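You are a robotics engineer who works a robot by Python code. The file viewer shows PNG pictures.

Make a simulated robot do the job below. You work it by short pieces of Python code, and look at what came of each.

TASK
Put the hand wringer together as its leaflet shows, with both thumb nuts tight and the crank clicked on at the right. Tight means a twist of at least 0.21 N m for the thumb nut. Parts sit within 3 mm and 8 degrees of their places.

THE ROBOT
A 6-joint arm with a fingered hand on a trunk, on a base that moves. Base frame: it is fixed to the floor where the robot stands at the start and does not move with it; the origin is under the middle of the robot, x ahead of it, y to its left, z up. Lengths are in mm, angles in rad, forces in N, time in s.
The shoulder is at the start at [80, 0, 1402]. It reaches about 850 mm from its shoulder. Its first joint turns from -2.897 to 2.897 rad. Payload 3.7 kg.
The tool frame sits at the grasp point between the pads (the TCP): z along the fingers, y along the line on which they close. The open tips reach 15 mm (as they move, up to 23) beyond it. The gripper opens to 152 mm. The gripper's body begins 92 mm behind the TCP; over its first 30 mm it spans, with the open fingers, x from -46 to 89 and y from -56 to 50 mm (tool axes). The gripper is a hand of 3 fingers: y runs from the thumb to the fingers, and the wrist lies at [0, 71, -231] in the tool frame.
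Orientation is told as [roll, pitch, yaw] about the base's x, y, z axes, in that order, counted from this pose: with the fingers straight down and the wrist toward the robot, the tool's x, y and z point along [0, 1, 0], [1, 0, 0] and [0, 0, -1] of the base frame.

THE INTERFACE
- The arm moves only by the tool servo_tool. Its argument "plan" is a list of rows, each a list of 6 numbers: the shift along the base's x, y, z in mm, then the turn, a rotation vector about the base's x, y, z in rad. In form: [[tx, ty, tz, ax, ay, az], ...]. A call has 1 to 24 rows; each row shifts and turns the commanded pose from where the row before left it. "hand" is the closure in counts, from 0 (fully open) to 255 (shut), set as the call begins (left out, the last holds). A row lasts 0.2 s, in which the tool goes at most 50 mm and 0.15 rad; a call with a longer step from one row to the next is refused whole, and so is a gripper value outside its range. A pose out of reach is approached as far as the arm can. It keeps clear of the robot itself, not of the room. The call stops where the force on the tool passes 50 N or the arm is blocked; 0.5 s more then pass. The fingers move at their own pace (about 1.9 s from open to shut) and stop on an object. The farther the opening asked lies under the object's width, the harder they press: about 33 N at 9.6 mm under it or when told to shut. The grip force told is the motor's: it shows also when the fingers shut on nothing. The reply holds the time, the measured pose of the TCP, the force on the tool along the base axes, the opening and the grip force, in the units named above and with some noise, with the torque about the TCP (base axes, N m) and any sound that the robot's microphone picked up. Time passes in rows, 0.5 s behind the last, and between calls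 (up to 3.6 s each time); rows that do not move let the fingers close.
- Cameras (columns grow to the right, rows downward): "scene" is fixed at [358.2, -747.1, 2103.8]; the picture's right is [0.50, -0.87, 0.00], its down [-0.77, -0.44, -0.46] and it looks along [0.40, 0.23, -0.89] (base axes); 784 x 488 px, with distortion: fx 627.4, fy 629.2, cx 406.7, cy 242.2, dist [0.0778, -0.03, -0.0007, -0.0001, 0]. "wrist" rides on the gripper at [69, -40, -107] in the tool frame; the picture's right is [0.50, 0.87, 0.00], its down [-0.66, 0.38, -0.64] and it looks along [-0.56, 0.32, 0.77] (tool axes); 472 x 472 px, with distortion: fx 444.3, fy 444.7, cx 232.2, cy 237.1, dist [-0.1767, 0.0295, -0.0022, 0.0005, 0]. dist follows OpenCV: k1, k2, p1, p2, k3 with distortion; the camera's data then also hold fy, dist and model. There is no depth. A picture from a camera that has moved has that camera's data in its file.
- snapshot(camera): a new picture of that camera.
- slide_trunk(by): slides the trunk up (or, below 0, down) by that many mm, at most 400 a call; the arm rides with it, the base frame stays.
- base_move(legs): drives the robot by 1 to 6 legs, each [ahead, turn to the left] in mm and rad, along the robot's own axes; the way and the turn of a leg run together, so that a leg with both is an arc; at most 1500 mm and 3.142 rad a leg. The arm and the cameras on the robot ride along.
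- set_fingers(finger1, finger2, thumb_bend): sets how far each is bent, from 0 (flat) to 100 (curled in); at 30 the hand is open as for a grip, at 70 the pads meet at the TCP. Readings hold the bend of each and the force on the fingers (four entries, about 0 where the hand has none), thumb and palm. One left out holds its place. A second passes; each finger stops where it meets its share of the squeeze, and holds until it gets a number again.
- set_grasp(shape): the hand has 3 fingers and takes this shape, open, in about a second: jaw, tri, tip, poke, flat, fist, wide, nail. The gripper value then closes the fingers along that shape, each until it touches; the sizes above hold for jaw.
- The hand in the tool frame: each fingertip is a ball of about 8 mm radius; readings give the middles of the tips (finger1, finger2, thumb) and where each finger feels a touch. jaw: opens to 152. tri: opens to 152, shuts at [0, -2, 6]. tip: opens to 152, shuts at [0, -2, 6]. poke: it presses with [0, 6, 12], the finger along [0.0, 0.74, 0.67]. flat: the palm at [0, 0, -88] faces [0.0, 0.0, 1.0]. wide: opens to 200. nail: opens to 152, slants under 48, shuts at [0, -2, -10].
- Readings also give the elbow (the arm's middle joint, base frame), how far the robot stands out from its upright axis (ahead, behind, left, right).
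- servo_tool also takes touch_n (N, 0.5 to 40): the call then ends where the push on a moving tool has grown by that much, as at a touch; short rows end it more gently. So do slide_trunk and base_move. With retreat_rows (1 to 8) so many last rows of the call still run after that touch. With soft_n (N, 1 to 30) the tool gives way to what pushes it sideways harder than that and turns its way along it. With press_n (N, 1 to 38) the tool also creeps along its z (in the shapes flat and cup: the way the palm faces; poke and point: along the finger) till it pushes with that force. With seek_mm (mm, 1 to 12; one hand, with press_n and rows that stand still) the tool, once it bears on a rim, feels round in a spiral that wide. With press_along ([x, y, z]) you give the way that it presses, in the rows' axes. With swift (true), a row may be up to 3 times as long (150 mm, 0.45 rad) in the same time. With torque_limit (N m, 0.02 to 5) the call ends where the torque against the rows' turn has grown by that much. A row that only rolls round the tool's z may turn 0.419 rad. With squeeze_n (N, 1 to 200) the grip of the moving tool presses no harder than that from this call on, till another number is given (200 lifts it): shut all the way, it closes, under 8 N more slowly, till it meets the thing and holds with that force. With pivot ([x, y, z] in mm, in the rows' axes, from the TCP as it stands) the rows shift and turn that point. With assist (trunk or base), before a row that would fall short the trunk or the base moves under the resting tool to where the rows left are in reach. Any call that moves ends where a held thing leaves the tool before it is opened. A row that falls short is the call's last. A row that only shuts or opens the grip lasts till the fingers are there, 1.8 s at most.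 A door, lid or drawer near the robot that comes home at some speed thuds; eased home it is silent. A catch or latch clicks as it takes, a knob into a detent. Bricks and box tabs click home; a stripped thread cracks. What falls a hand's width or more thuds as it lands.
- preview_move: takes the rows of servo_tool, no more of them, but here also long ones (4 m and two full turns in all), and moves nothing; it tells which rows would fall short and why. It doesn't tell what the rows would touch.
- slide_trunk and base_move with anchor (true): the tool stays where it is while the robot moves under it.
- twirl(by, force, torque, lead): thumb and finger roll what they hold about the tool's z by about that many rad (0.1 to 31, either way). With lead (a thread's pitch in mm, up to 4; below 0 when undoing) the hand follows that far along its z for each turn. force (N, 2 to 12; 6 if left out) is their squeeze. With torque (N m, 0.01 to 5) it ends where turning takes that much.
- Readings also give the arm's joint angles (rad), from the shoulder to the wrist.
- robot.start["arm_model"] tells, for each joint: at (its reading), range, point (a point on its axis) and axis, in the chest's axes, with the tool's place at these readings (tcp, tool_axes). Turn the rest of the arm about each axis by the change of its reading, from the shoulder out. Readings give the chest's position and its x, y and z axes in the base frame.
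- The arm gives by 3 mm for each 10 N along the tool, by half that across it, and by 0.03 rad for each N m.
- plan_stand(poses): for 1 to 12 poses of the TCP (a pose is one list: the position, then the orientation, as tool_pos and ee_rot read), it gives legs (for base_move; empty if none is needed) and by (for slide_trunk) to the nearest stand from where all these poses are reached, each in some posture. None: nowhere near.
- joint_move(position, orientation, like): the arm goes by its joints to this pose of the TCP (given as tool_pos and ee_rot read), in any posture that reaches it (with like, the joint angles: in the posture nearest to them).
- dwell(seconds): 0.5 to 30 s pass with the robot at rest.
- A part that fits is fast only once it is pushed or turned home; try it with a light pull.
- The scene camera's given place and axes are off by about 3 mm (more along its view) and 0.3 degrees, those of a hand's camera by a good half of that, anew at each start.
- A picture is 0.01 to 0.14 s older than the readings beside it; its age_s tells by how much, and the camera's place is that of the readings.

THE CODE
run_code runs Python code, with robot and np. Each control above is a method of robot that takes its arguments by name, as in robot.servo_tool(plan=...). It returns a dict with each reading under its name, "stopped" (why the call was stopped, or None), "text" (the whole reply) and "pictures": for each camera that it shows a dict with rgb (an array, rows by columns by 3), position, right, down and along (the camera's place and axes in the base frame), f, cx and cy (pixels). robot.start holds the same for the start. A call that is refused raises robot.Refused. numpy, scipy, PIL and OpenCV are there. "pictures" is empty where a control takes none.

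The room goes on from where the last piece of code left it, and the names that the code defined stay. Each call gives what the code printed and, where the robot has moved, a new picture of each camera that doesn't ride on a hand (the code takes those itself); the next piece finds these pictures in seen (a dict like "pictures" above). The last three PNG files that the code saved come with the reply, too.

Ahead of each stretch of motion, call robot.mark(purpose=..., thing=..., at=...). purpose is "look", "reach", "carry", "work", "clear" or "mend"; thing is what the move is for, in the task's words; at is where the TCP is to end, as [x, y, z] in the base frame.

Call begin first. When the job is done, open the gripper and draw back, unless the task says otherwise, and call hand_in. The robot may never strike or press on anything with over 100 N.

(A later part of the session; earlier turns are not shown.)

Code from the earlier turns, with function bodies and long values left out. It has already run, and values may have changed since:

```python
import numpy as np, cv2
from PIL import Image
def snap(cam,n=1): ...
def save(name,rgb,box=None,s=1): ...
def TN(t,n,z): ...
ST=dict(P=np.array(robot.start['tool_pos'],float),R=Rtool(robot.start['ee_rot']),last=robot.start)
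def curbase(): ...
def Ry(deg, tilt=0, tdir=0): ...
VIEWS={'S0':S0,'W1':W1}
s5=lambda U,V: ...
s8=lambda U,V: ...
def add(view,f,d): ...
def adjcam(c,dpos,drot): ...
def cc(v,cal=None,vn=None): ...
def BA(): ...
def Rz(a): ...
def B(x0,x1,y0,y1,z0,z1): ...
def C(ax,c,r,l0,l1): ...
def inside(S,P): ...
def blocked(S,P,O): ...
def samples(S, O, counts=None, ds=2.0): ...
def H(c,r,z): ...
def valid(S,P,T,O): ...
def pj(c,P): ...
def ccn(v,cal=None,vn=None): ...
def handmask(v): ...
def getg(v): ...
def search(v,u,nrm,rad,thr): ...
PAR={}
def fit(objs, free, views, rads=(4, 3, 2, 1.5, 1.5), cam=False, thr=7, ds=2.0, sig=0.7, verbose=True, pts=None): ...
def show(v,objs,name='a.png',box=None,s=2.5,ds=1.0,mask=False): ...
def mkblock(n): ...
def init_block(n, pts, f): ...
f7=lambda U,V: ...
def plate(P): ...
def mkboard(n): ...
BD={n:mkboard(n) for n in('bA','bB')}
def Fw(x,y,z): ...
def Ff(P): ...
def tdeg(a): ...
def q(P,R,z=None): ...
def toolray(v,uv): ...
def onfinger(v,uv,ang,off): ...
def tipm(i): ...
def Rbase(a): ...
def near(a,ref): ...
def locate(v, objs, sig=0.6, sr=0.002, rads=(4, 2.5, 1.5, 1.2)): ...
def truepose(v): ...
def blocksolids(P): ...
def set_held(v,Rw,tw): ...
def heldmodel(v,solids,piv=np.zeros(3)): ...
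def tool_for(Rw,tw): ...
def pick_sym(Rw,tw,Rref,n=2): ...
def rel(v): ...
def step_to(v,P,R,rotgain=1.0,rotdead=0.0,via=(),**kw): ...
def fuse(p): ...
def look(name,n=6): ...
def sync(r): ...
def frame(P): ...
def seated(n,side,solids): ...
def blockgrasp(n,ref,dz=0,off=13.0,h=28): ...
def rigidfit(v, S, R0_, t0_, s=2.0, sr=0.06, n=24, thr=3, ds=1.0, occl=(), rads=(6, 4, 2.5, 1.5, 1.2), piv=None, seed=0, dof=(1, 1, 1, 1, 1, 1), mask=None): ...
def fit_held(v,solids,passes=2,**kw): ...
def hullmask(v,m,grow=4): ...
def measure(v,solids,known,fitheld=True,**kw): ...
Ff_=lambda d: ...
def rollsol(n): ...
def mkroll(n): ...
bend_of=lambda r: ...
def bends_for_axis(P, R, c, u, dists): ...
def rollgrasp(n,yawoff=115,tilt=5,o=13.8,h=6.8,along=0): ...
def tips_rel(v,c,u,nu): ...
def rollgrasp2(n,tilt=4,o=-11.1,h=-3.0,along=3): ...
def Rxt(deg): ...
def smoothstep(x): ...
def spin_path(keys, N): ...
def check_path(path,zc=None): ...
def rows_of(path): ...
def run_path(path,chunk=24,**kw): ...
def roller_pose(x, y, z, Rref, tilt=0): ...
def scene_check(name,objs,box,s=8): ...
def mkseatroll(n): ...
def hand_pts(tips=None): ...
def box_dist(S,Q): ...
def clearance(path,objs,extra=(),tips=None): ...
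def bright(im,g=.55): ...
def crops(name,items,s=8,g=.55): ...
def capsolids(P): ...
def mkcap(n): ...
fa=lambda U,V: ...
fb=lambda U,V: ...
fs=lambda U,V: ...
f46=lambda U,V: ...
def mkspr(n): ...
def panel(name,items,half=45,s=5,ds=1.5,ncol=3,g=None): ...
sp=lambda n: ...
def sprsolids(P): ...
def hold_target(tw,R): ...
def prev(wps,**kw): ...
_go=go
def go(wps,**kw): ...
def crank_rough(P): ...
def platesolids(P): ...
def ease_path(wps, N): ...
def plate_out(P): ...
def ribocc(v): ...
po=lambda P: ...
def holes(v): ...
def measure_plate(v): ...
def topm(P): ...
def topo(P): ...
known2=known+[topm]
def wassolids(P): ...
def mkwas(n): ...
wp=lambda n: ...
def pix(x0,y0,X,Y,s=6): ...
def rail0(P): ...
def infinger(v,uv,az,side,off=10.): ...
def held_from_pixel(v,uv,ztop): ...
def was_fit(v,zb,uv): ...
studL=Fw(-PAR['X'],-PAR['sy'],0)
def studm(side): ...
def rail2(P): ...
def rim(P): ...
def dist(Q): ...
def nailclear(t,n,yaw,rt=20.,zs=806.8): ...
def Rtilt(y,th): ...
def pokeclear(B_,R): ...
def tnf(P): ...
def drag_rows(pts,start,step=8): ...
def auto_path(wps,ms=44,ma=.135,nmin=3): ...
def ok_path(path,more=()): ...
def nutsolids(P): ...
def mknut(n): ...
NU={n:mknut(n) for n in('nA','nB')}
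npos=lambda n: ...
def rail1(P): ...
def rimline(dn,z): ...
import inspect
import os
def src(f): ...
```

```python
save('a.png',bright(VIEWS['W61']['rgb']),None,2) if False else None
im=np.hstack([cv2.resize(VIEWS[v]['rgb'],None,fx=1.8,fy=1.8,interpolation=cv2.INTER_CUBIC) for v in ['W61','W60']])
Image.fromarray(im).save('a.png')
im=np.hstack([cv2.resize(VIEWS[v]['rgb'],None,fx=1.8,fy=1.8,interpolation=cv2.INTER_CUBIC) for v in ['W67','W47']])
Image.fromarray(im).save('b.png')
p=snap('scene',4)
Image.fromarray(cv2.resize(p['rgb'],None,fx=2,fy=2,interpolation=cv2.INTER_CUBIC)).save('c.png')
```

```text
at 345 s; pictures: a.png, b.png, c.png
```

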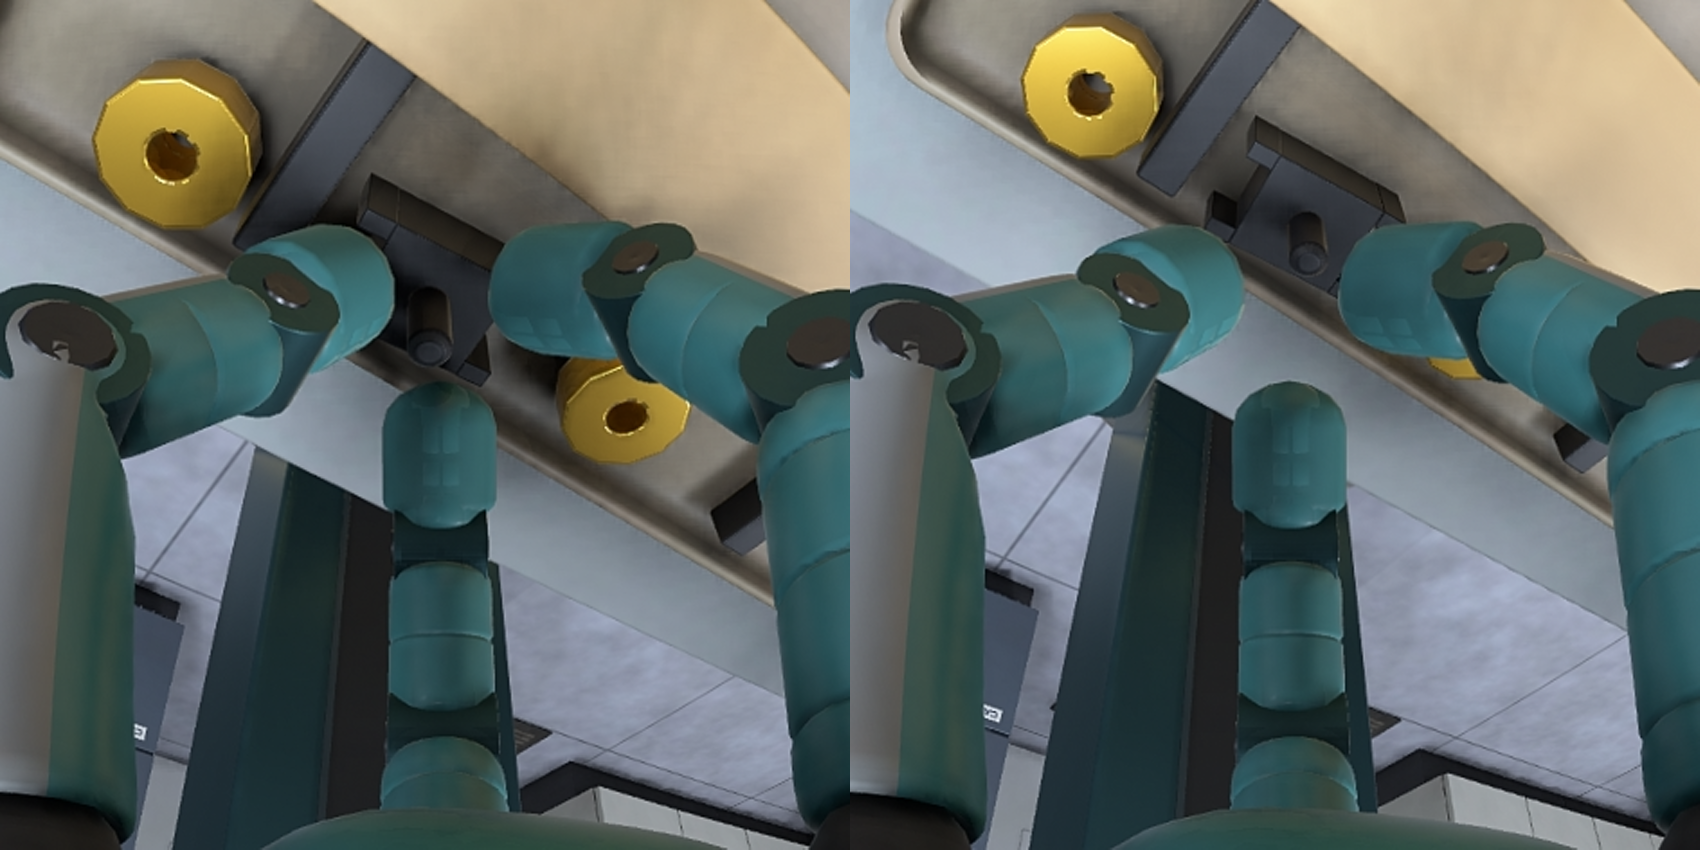

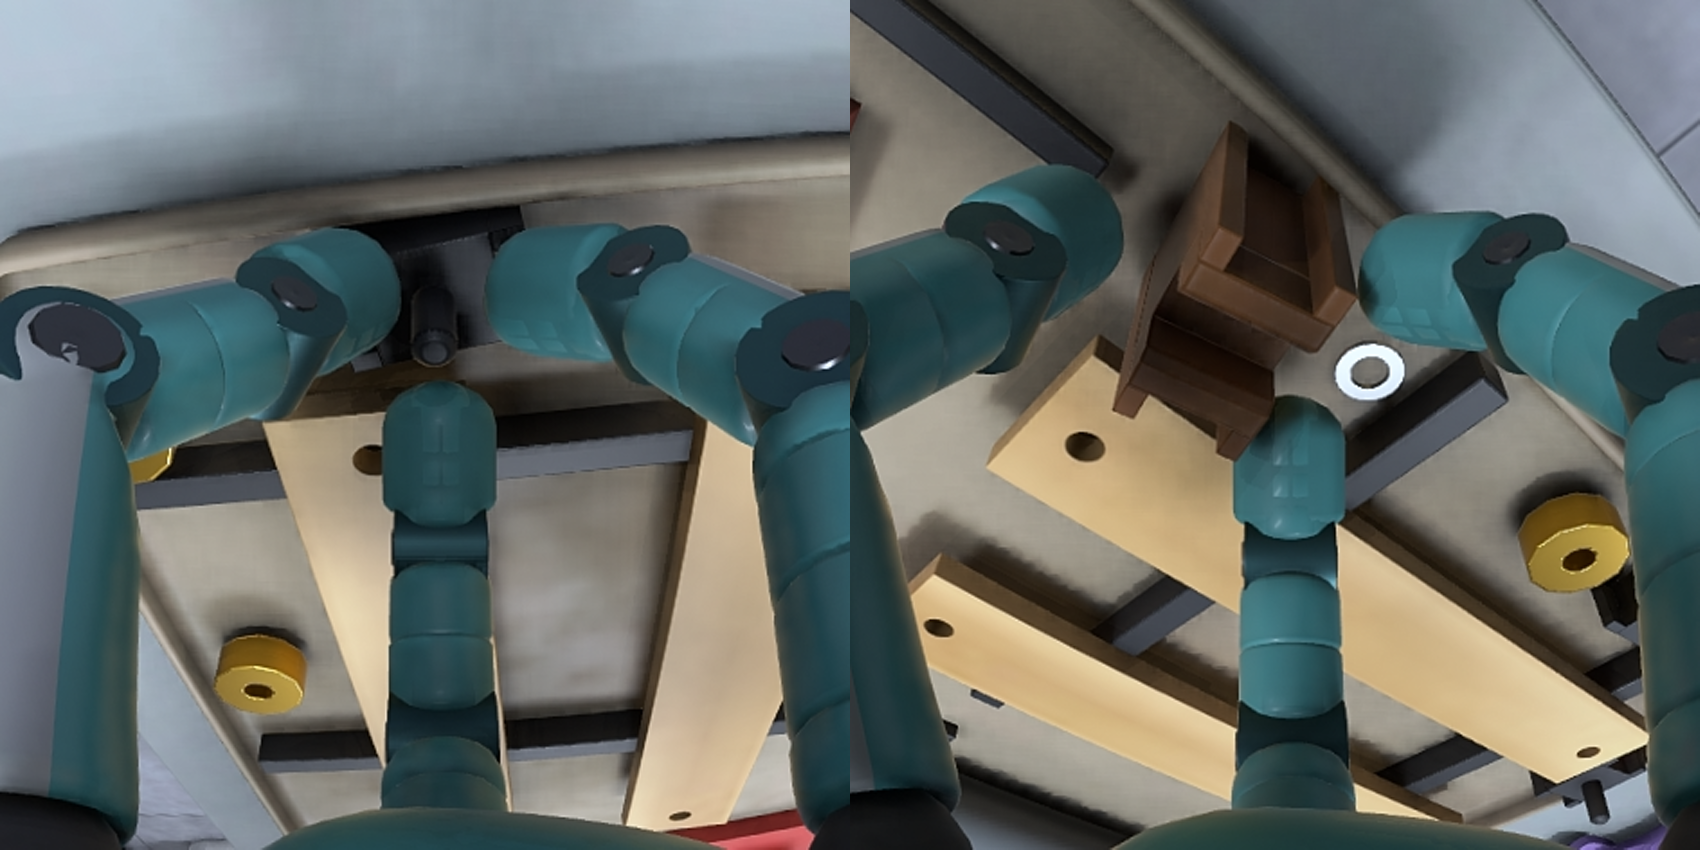

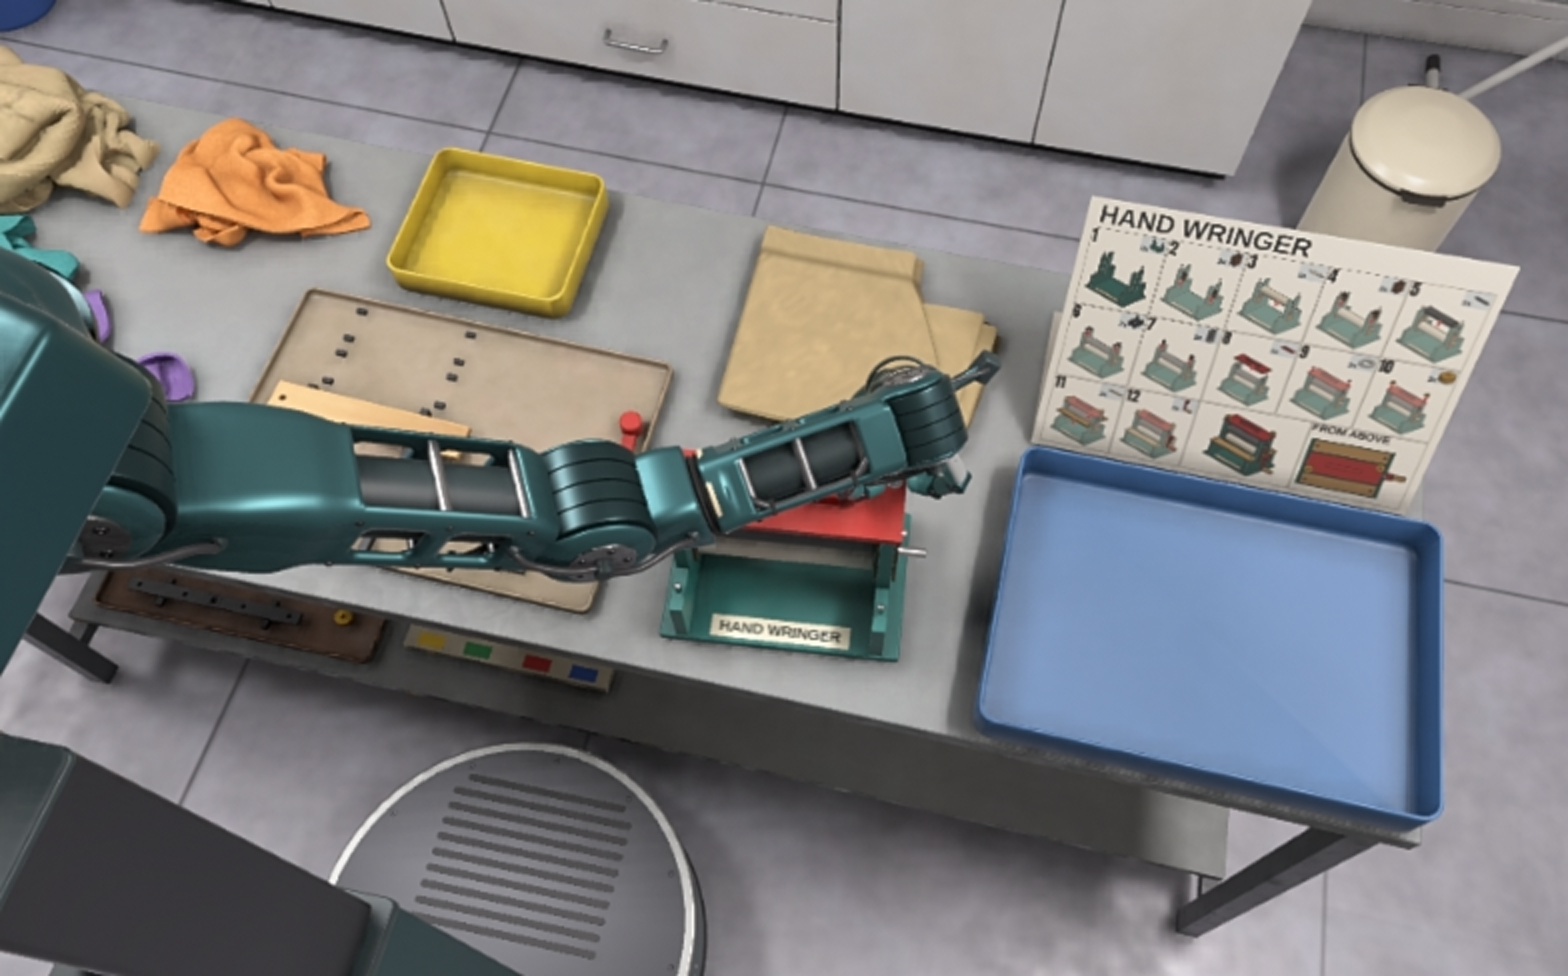

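```python
for v in VIEWS:
    if v.startswith('W') and int(''.join(ch for ch in v[1:] if ch.isdigit()) or 0)>=58:
        T=VIEWS[v].get('tips')
        if T is not None: print(v,np.hypot(T[:,0],T[:,1]).round(1),T[:,2].round(1), tnf(VIEWS[v]['cmdP']).round(0))
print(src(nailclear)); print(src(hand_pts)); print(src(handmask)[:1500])
```

```text
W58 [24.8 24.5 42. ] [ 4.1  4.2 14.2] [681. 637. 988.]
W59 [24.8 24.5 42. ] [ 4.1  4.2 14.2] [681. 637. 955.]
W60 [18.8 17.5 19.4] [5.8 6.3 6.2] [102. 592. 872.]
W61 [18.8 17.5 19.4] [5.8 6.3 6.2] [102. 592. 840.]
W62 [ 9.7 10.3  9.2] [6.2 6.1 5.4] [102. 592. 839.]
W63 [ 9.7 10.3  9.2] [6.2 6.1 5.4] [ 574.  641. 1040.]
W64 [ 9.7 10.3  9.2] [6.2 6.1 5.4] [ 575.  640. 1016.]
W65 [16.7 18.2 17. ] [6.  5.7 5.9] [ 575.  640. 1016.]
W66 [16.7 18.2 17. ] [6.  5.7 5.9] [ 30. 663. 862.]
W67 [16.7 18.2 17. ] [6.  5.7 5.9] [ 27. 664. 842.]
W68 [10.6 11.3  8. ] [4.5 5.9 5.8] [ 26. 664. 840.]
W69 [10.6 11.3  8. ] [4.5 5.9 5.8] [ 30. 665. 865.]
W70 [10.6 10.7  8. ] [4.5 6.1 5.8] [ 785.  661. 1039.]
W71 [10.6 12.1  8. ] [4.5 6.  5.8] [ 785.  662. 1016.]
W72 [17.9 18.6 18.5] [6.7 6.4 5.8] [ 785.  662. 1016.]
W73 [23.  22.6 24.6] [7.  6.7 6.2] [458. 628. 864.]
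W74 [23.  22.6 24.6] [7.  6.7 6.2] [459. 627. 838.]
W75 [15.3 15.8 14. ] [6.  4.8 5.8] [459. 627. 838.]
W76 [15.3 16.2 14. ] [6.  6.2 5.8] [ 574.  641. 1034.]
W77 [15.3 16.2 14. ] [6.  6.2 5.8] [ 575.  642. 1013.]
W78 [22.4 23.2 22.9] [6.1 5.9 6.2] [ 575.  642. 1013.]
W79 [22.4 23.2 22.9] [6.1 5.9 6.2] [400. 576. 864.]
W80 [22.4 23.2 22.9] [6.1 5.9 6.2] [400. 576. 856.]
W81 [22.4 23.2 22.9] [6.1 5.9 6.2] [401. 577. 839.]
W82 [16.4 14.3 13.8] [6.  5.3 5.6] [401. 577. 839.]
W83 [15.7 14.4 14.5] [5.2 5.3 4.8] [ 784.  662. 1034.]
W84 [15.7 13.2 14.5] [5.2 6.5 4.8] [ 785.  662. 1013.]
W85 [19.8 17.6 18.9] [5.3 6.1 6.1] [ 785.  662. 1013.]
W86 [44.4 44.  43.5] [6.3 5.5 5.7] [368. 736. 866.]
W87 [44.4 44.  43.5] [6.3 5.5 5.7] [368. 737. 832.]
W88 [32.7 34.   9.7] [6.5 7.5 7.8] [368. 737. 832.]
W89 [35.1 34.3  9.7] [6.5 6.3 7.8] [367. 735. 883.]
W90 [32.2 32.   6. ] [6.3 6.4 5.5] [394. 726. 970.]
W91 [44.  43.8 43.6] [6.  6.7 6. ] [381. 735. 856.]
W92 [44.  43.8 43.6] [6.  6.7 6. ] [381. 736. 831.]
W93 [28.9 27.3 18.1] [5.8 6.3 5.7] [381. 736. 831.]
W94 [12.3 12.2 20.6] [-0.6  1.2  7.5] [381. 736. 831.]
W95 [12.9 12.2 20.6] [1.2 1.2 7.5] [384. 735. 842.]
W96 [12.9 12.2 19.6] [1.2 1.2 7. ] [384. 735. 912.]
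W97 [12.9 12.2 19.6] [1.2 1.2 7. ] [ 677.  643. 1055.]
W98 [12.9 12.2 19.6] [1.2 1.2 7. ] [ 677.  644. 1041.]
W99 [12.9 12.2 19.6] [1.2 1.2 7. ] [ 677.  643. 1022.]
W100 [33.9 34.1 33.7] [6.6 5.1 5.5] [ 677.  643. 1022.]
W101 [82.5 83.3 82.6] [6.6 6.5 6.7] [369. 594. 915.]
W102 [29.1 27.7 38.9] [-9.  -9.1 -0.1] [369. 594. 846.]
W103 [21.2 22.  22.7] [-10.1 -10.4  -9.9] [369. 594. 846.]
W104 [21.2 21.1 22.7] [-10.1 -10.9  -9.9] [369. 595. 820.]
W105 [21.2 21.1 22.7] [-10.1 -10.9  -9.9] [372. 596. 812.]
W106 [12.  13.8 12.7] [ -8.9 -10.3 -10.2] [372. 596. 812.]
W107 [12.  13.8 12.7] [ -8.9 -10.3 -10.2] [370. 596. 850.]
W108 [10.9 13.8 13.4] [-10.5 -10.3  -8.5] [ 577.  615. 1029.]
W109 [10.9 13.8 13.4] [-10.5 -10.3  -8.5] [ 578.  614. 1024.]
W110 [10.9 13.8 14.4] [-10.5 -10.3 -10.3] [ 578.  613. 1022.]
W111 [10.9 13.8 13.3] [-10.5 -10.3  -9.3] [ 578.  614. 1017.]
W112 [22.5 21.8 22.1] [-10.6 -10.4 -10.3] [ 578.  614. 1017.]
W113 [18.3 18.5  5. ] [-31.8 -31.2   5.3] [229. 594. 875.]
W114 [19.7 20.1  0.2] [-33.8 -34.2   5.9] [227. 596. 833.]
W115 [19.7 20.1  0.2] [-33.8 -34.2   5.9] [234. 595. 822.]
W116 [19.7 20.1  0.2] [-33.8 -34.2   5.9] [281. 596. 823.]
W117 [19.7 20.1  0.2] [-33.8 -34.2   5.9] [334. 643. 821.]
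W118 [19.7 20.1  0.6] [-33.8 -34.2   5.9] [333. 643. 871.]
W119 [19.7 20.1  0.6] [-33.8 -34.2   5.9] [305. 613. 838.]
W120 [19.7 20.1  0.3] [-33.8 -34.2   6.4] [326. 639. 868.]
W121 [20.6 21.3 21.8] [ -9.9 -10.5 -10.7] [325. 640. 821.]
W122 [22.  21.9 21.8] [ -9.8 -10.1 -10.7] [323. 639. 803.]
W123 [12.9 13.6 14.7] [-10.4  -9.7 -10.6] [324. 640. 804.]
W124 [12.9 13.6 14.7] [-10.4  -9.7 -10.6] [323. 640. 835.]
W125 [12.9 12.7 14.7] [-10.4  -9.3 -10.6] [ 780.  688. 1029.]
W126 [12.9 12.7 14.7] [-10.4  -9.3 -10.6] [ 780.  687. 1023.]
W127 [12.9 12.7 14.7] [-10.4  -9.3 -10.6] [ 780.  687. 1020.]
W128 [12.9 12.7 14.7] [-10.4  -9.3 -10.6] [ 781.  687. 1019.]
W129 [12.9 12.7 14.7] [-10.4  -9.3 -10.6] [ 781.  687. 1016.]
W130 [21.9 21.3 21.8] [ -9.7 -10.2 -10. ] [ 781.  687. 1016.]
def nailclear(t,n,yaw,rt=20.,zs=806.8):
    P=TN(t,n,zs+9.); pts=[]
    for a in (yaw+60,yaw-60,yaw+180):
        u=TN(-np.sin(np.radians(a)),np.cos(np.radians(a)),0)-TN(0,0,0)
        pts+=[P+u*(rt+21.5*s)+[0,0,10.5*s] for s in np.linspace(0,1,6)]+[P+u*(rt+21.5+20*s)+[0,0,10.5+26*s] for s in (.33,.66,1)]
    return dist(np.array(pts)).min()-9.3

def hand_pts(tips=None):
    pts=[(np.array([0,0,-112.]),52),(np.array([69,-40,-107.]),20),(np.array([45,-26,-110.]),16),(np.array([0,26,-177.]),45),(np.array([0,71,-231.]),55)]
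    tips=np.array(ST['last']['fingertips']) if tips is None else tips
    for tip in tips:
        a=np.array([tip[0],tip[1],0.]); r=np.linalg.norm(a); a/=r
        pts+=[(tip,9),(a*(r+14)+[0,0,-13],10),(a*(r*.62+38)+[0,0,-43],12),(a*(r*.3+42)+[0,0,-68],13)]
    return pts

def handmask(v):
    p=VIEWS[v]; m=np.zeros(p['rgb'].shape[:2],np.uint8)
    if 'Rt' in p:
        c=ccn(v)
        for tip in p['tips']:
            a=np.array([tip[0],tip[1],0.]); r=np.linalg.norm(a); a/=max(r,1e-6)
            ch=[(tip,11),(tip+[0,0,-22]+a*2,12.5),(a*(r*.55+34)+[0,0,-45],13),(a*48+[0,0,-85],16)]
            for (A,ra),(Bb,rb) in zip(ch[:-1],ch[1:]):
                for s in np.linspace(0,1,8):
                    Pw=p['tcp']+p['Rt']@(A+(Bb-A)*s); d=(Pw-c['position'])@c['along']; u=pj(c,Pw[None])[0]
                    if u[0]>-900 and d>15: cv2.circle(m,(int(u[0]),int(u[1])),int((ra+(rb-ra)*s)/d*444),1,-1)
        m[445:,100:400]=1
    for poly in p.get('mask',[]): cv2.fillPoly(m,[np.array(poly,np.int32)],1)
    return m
at 345 s; pictures: none, as the robot has not moved
```

```python
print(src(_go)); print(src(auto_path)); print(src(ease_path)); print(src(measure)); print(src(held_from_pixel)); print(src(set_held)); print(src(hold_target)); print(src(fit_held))
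ST['P'],ST['R']=truepose('W130')
tB=tnf(np.array([PAR['nBx'],PAR['nBy'],0])); tA=tnf(np.array([PAR['nAx'],PAR['nAy'],0])); print(tA,tB)
P0=ST['P'].copy()
wps=[(P0+[0,0,30],ST['R']),(TN(740,682,1058),Ry(-165)),(TN(540,650,1060),Ry(-160)),(TN(300,610,985),Ry(-135)),(TN(tB[0]+8,tB[1],885),Ry(-121)),(TN(tB[0],tB[1],848),Ry(-120))]
path=auto_path(wps); print(len(path)); print(ok_path(path,[(TN(tB[0],tB[1],813),Ry(-120))]))
clearance(path,known2,tips=np.array([[22,13,-10],[-22,13,-10],[0,-25.5,-10]]))
b,zc=curbase()
for yaw in (-120,0,120):
    print(yaw,q(TN(tB[0],tB[1],813),Ry(yaw)),q(TN(tA[0],tA[1],815),Ry(yaw)))
```

```text
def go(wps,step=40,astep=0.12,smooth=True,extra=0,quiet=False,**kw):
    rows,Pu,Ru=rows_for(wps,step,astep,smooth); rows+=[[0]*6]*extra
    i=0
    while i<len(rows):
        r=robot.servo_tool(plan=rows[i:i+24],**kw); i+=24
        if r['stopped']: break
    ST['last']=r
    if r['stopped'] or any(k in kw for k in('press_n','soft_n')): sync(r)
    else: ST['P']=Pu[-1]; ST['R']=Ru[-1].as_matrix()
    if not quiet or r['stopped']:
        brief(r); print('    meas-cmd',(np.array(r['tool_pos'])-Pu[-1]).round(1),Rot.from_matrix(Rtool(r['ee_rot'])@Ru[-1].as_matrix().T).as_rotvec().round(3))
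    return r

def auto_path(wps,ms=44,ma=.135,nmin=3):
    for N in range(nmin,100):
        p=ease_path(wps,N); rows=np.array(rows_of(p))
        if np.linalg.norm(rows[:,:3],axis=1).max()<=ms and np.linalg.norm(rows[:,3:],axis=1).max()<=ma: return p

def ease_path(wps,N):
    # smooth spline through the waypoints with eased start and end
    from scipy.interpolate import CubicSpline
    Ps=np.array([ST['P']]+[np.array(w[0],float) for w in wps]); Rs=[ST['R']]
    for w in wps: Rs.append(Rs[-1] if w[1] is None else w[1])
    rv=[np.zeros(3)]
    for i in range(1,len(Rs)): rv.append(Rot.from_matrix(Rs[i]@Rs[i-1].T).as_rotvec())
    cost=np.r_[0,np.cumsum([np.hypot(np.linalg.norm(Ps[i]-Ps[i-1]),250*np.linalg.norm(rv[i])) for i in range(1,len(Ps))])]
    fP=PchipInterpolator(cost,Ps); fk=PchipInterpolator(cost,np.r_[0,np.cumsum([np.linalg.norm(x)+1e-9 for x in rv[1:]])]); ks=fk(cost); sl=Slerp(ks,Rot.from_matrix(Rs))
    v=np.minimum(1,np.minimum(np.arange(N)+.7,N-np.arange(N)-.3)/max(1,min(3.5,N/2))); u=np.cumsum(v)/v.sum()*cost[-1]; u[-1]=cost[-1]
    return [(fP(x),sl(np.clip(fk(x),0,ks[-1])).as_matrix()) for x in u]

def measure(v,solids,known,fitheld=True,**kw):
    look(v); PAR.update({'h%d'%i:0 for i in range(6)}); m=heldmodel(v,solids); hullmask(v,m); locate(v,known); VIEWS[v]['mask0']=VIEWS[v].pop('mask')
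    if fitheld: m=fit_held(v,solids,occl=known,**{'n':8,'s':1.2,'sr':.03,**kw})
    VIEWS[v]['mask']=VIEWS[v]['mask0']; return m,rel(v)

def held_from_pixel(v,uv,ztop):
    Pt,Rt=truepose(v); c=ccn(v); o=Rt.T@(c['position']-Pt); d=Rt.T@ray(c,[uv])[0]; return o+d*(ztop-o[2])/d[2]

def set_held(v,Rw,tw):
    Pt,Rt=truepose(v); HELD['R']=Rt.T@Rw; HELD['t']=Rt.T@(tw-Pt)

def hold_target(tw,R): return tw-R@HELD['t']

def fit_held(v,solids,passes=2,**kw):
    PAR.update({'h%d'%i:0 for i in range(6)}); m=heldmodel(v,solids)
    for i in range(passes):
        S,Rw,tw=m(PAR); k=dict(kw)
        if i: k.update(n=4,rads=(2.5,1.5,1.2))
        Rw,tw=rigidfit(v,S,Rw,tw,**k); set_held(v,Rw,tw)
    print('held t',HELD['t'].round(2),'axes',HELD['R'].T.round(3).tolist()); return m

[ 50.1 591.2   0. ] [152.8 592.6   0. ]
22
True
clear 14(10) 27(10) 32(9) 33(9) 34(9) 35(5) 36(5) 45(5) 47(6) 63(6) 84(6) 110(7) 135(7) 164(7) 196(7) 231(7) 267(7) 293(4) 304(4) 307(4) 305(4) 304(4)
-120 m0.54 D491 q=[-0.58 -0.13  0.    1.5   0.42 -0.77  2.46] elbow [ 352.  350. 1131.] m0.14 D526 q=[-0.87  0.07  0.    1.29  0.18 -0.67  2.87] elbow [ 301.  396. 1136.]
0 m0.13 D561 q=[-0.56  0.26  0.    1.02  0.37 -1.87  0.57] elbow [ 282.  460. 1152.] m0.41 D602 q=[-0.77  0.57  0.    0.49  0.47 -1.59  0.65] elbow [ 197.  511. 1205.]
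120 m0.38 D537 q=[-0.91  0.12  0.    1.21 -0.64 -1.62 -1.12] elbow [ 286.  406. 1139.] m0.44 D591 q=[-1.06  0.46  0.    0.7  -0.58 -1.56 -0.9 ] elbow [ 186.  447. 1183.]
at 345 s; pictures: scene
```

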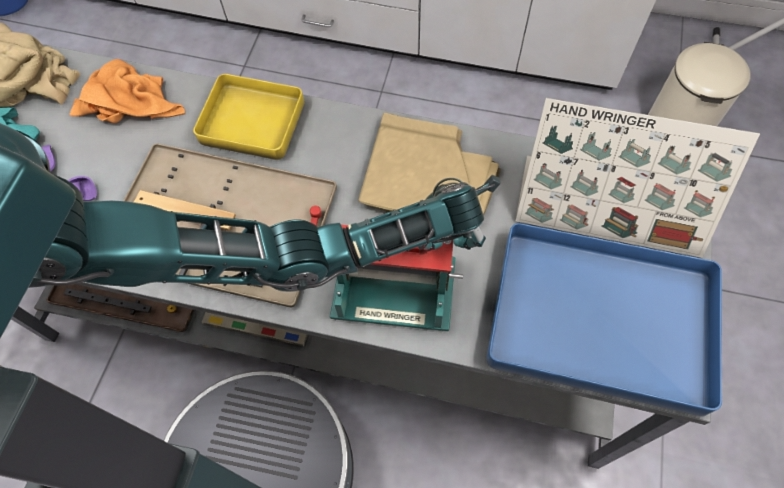

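```python
robot.mark(purpose='reach',thing='thumb nut',at=TN(tB[0],tB[1],813).tolist())
r=run_path(path,hand=197)
print(r['text'])
look('W131')
P_,R_=locate('W131',[BD['bB'],rail1,rail2,NU['nB'],NU['nA']])
print(tnf(P_))
show('W131',[BD['bB'],rail1,rail2,NU['nB'],NU['nA']],'a.png',s=2)
```

```text
row 24 err [2.3 0.3 2.5] F [0.6, -0.5, -0.3] fingers [0.0, 0.0, 0.0, 0.1, 0.1, 0.0] None
clock: 349.8
tool_pos: [612.4, 33.4, 850.5]
ee_rot: [-0.006, 0.005, -1.796]
ft_force: [0.6, -0.5, -0.3]
ft_torque: [0.0, 0.02, -0.01]
finger_gap: 34.6
gripper_force: 0.0
shape: nail
bend: [66.0, 66.0, 52.0]
finger forces: [0.0, 0.0, 0.0, 0.1, 0.1, 0.0]
fingertips: [[22.2, 12.8, -9.9], [-22.1, 12.8, -10.4], [0.6, -25.7, -9.9]]
joint angles: [-0.579, -0.164, 0.0, 1.677, 0.382, -0.902, 2.541]
elbow: [434.2, -238.8, 1130.7]
joints allow a turn about the tool's z of: [0.175, -1.92]
trunk travel left (down, up): [-834.0, 6.0]
robot x, y, heading: [368.6, -244.6, 0.305]
stands out: [425.0, 268.0, 304.0, 304.0]
chest position: [370.0, -246.0, 1473.9]
chest axes: [[0.953, 0.3029, 0.0], [-0.3029, 0.953, -0.0001], [0.0, 0.0001, 1.0]]
locate W131 252 0.27 [-1.6633  0.3188 -0.4034  0.0006  0.0012 -0.0011]
[152.3 593.3 850.4]
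at 350 s; pictures: scene, a.png
```

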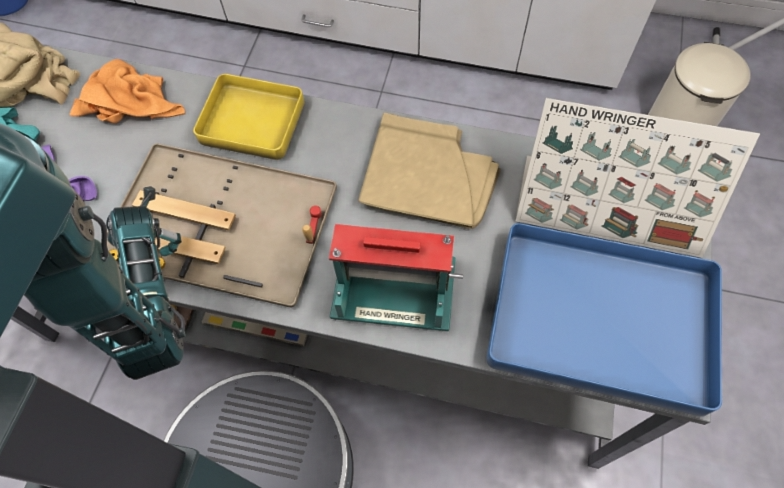

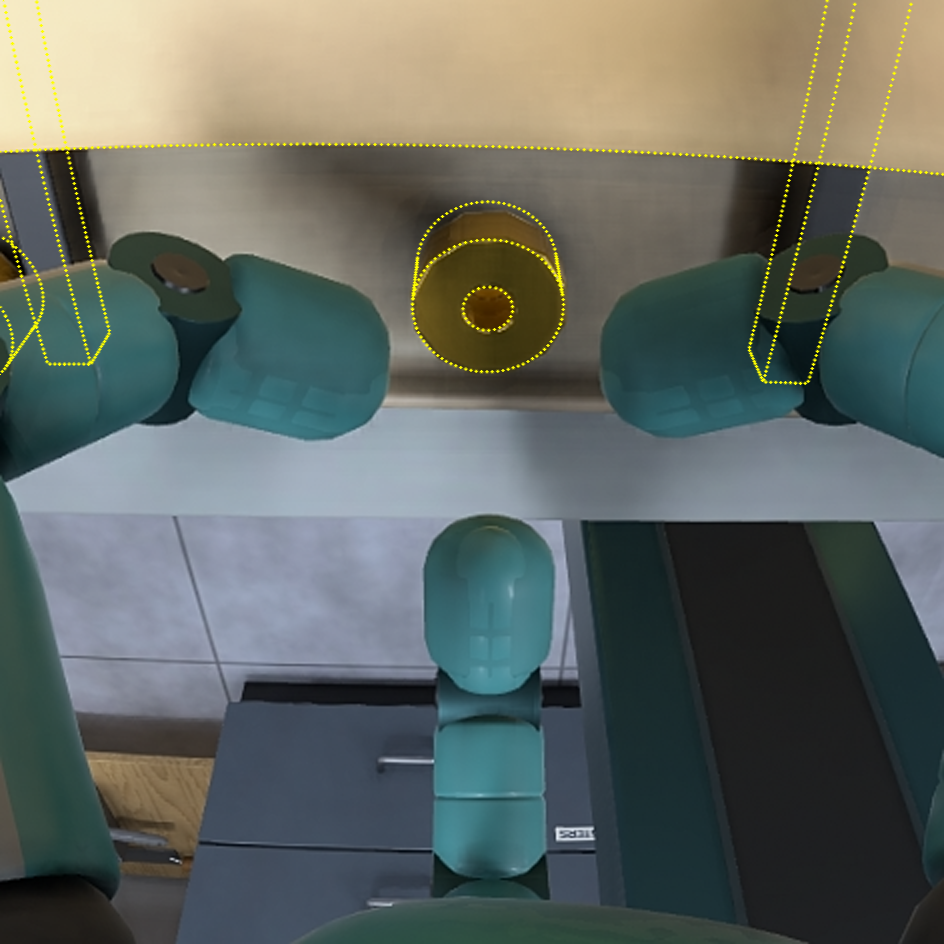

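```python
Rg=Ry(-120); nb=np.array([PAR['nBx'],PAR['nBy'],0])
Pg=nb-Rg@np.array([-1,1,0.])*0.7; Pg[2]=813.5
Pt,Rt=truepose('W131')
r=step_to('W131',Pg,Rg,via=[(np.r_[Pg[:2],832],Rg)],step=8,touch_n=3)
print(r['text'])
look('W132')
P_,R_=locate('W132',[BD['bB'],NU['nB']]); print(tnf(P_))
show('W132',[BD['bB'],NU['nB']],'a.png',s=2)
```

```text
stopped: stopped in row 6: the force on the tool changed by as much as was asked; the commanded pose now lies on the row's line, as far along as the tool got | clock=352.2 tool_pos=[611.1, 32.5, 814.0] ee_rot=[0.003, 0.006, -1.787] ft_force=[0.1, -0.1, 1.1] ft_torque=[0.0, 0.03, 0.0] finger_gap=35.1 gripper_force=0.0 bend=[66.0, 66.0, 52.0] finger forces=[0.1, 1.2, 0.0, 0.1, 0.0, 0.1] fingertips=[[22.2, 12.8, -9.9], [-22.1, 12.8, -10.4], [0.6, -25.7, -9.9]] joint angles=[-0.588, -0.141, 0.0, 1.511, 0.422, -0.764, 2.466]
    touch : [None, [-22.0, 12.9, -2.6], None]
    joints allow a turn about the tool's z of : [0.175, -5.76]
    stopped in row 6 : the force on the tool changed by as much as was asked; the commanded pose now lies on the row's line, as far along as the tool got
    chest [369.9, -246.1, 1473.8] elbow [435.9, -234.1, 1131.7] base [368.6, -244.6, 0.305]
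    meas-cmd [-0.8 -0.5  0.5] [ 0.005 -0.004  0.002]
clock: 352.2
tool_pos: [611.1, 32.5, 814.0]
ee_rot: [0.003, 0.006, -1.787]
ft_force: [0.1, -0.1, 1.1]
ft_torque: [0.0, 0.03, 0.0]
finger_gap: 35.1
gripper_force: 0.0
shape: nail
bend: [66.0, 66.0, 52.0]
finger forces: [0.1, 1.2, 0.0, 0.1, 0.0, 0.1]
fingertips: [[22.2, 12.8, -9.9], [-22.1, 12.8, -10.4], [0.6, -25.7, -9.9]]
touch: [-, [-22.0, 12.9, -2.6], -]
joint angles: [-0.588, -0.141, 0.0, 1.511, 0.422, -0.764, 2.466]
elbow: [435.9, -234.1, 1131.7]
joints allow a turn about the tool's z of: [0.175, -5.76]
trunk travel left (down, up): [-834.0, 6.0]
robot x, y, heading: [368.6, -244.6, 0.305]
stands out: [422.0, 268.0, 304.0, 304.0]
chest position: [369.9, -246.1, 1473.8]
chest axes: [[0.953, 0.3029, 0.0001], [-0.3029, 0.953, 0.0], [-0.0001, 0.0, 1.0]]
stopped in row 6: the force on the tool changed by as much as was asked; the commanded pose now lies on the row's line, as far along as the tool got
locate W132 91 0.56 [-1.0298  0.5679 -0.5754  0.0021  0.0003  0.0015]
[152.6 592.  813.3]
at 352 s; pictures: scene, a.png
```

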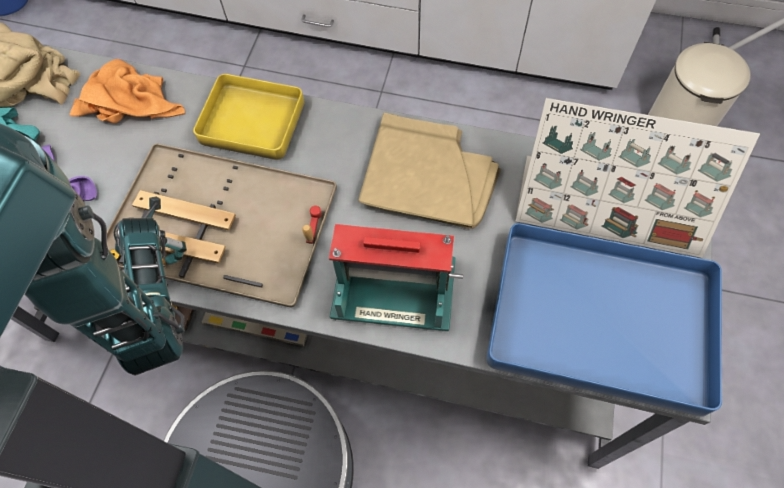

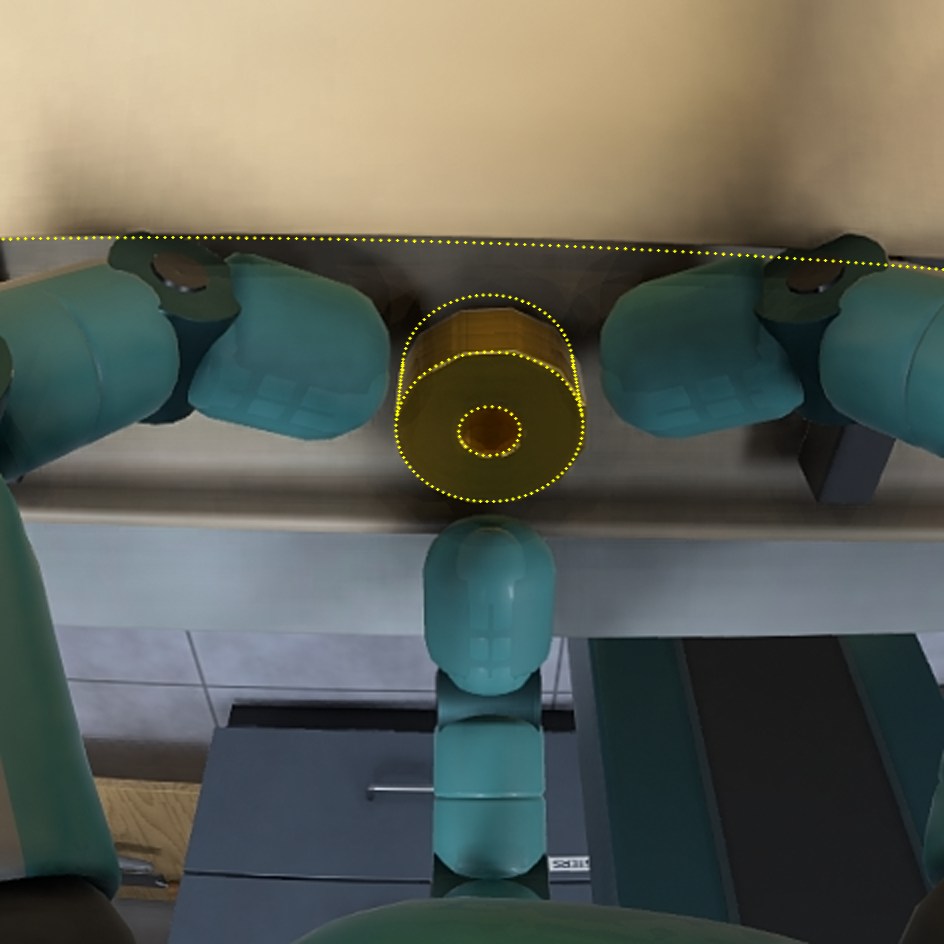

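```python
r=robot.servo_tool(plan=[[0]*6]*5,hand=255,squeeze_n=6); ST['last']=r
print(r['text'])
look('W133')
show('W133',[NU['nB']],'a.png',s=2)
```

```text
clock: 353.8
tool_pos: [610.8, 32.1, 813.9]
ee_rot: [0.004, 0.006, -1.787]
ft_force: [0.0, -0.1, 0.6]
mean force: [-0.1, -0.18, 1.27]
ft_torque: [0.01, -0.01, 0.0]
finger_gap: 24.5
gripper_force: 4.4
shape: nail
bend: [70.0, 71.0, 55.0]
finger forces: [3.2, 2.2, 0.0, 0.0, 2.1, 0.0]
fingertips: [[16.7, 9.9, -9.3], [-16.0, 8.8, -11.0], [-0.3, -20.9, -11.6]]
touch: [[10.9, 6.5, -6.8], [-11.0, 6.1, -6.7], [0.3, -13.9, -6.4]]
joint angles: [-0.59, -0.143, 0.0, 1.511, 0.421, -0.763, 2.466]
elbow: [435.9, -234.1, 1131.7]
joints allow a turn about the tool's z of: [0.175, -5.76]
trunk travel left (down, up): [-834.0, 6.0]
robot x, y, heading: [368.6, -244.6, 0.305]
stands out: [422.0, 268.0, 304.0, 304.0]
chest position: [369.9, -246.3, 1473.8]
chest axes: [[0.953, 0.3029, 0.0001], [-0.3029, 0.953, 0.0001], [-0.0001, -0.0001, 1.0]]
at 354 s; pictures: scene, a.png
```

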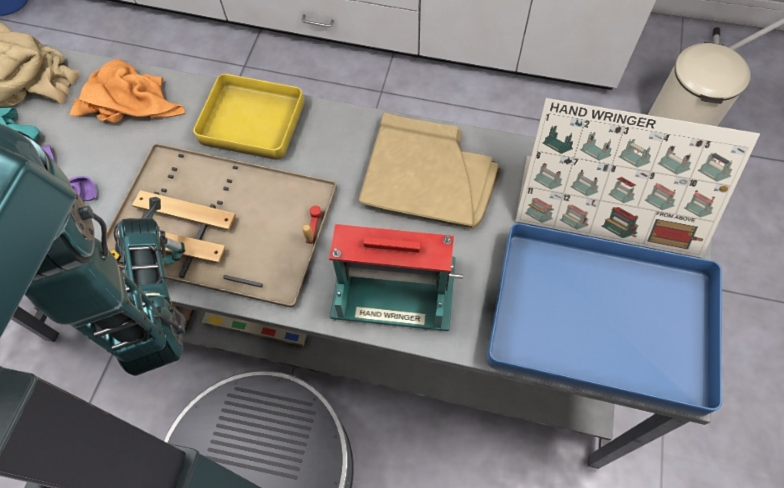

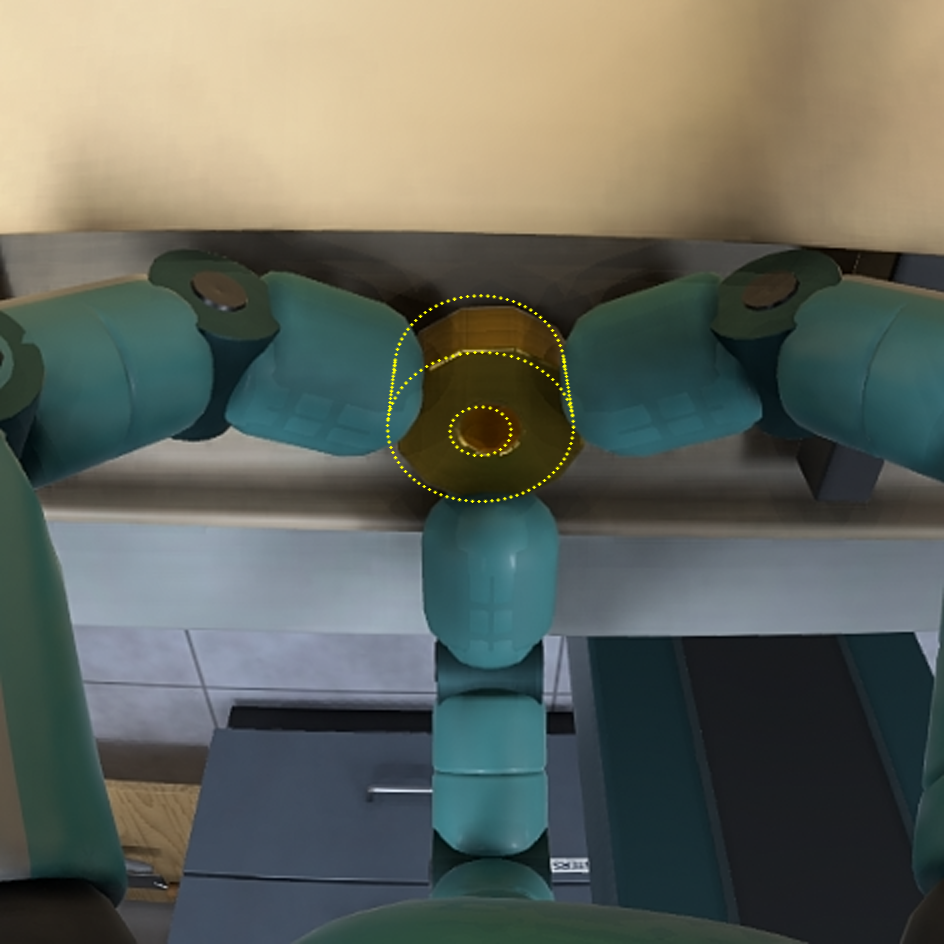

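```python
robot.mark(purpose='carry',thing='thumb nut',at=(studL+[0,0,1032]).tolist())
sync(ST['last'])
r=robot.servo_tool(plan=[[0]*6]*2+[[0,0,3,0,0,0],[0,0,6,0,0,0],[0,0,8,0,0,0],[0,0,8,0,0,0]]); sync(r)
print(r['text'])
look('W134')
im=np.hstack([cv2.resize(bright(VIEWS[v]['rgb'])[130:290,160:330],None,fx=5,fy=5,interpolation=cv2.INTER_CUBIC) for v in ['W133','W134']])
Image.fromarray(im).save('a.png')
```

```text
clock: 355.4
tool_pos: [610.0, 29.5, 837.2]
ee_rot: [0.003, 0.006, -1.787]
ft_force: [-0.6, 0.4, -0.4]
ft_torque: [-0.01, 0.0, 0.02]
finger_gap: 23.5
gripper_force: 3.9
shape: nail
bend: [71.0, 71.0, 55.0]
finger forces: [1.7, 1.8, 0.0, 0.1, 1.9, 0.0]
fingertips: [[16.4, 9.2, -11.0], [-16.0, 8.8, -11.0], [0.0, -20.1, -10.9]]
touch: [[12.2, 6.1, -3.4], [-12.3, 5.2, -3.2], [1.4, -15.0, -3.3]]
joint angles: [-0.588, -0.168, 0.0, 1.632, 0.386, -0.852, 2.517]
elbow: [433.2, -239.5, 1129.0]
joints allow a turn about the tool's z of: [0.175, -2.094]
trunk travel left (down, up): [-834.0, 6.0]
robot x, y, heading: [368.6, -244.6, 0.305]
stands out: [421.0, 268.0, 304.0, 304.0]
chest position: [369.9, -246.1, 1473.8]
chest axes: [[0.953, 0.3029, 0.0001], [-0.3029, 0.953, 0.0], [-0.0001, 0.0, 1.0]]
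at 355 s; pictures: scene, a.png
```

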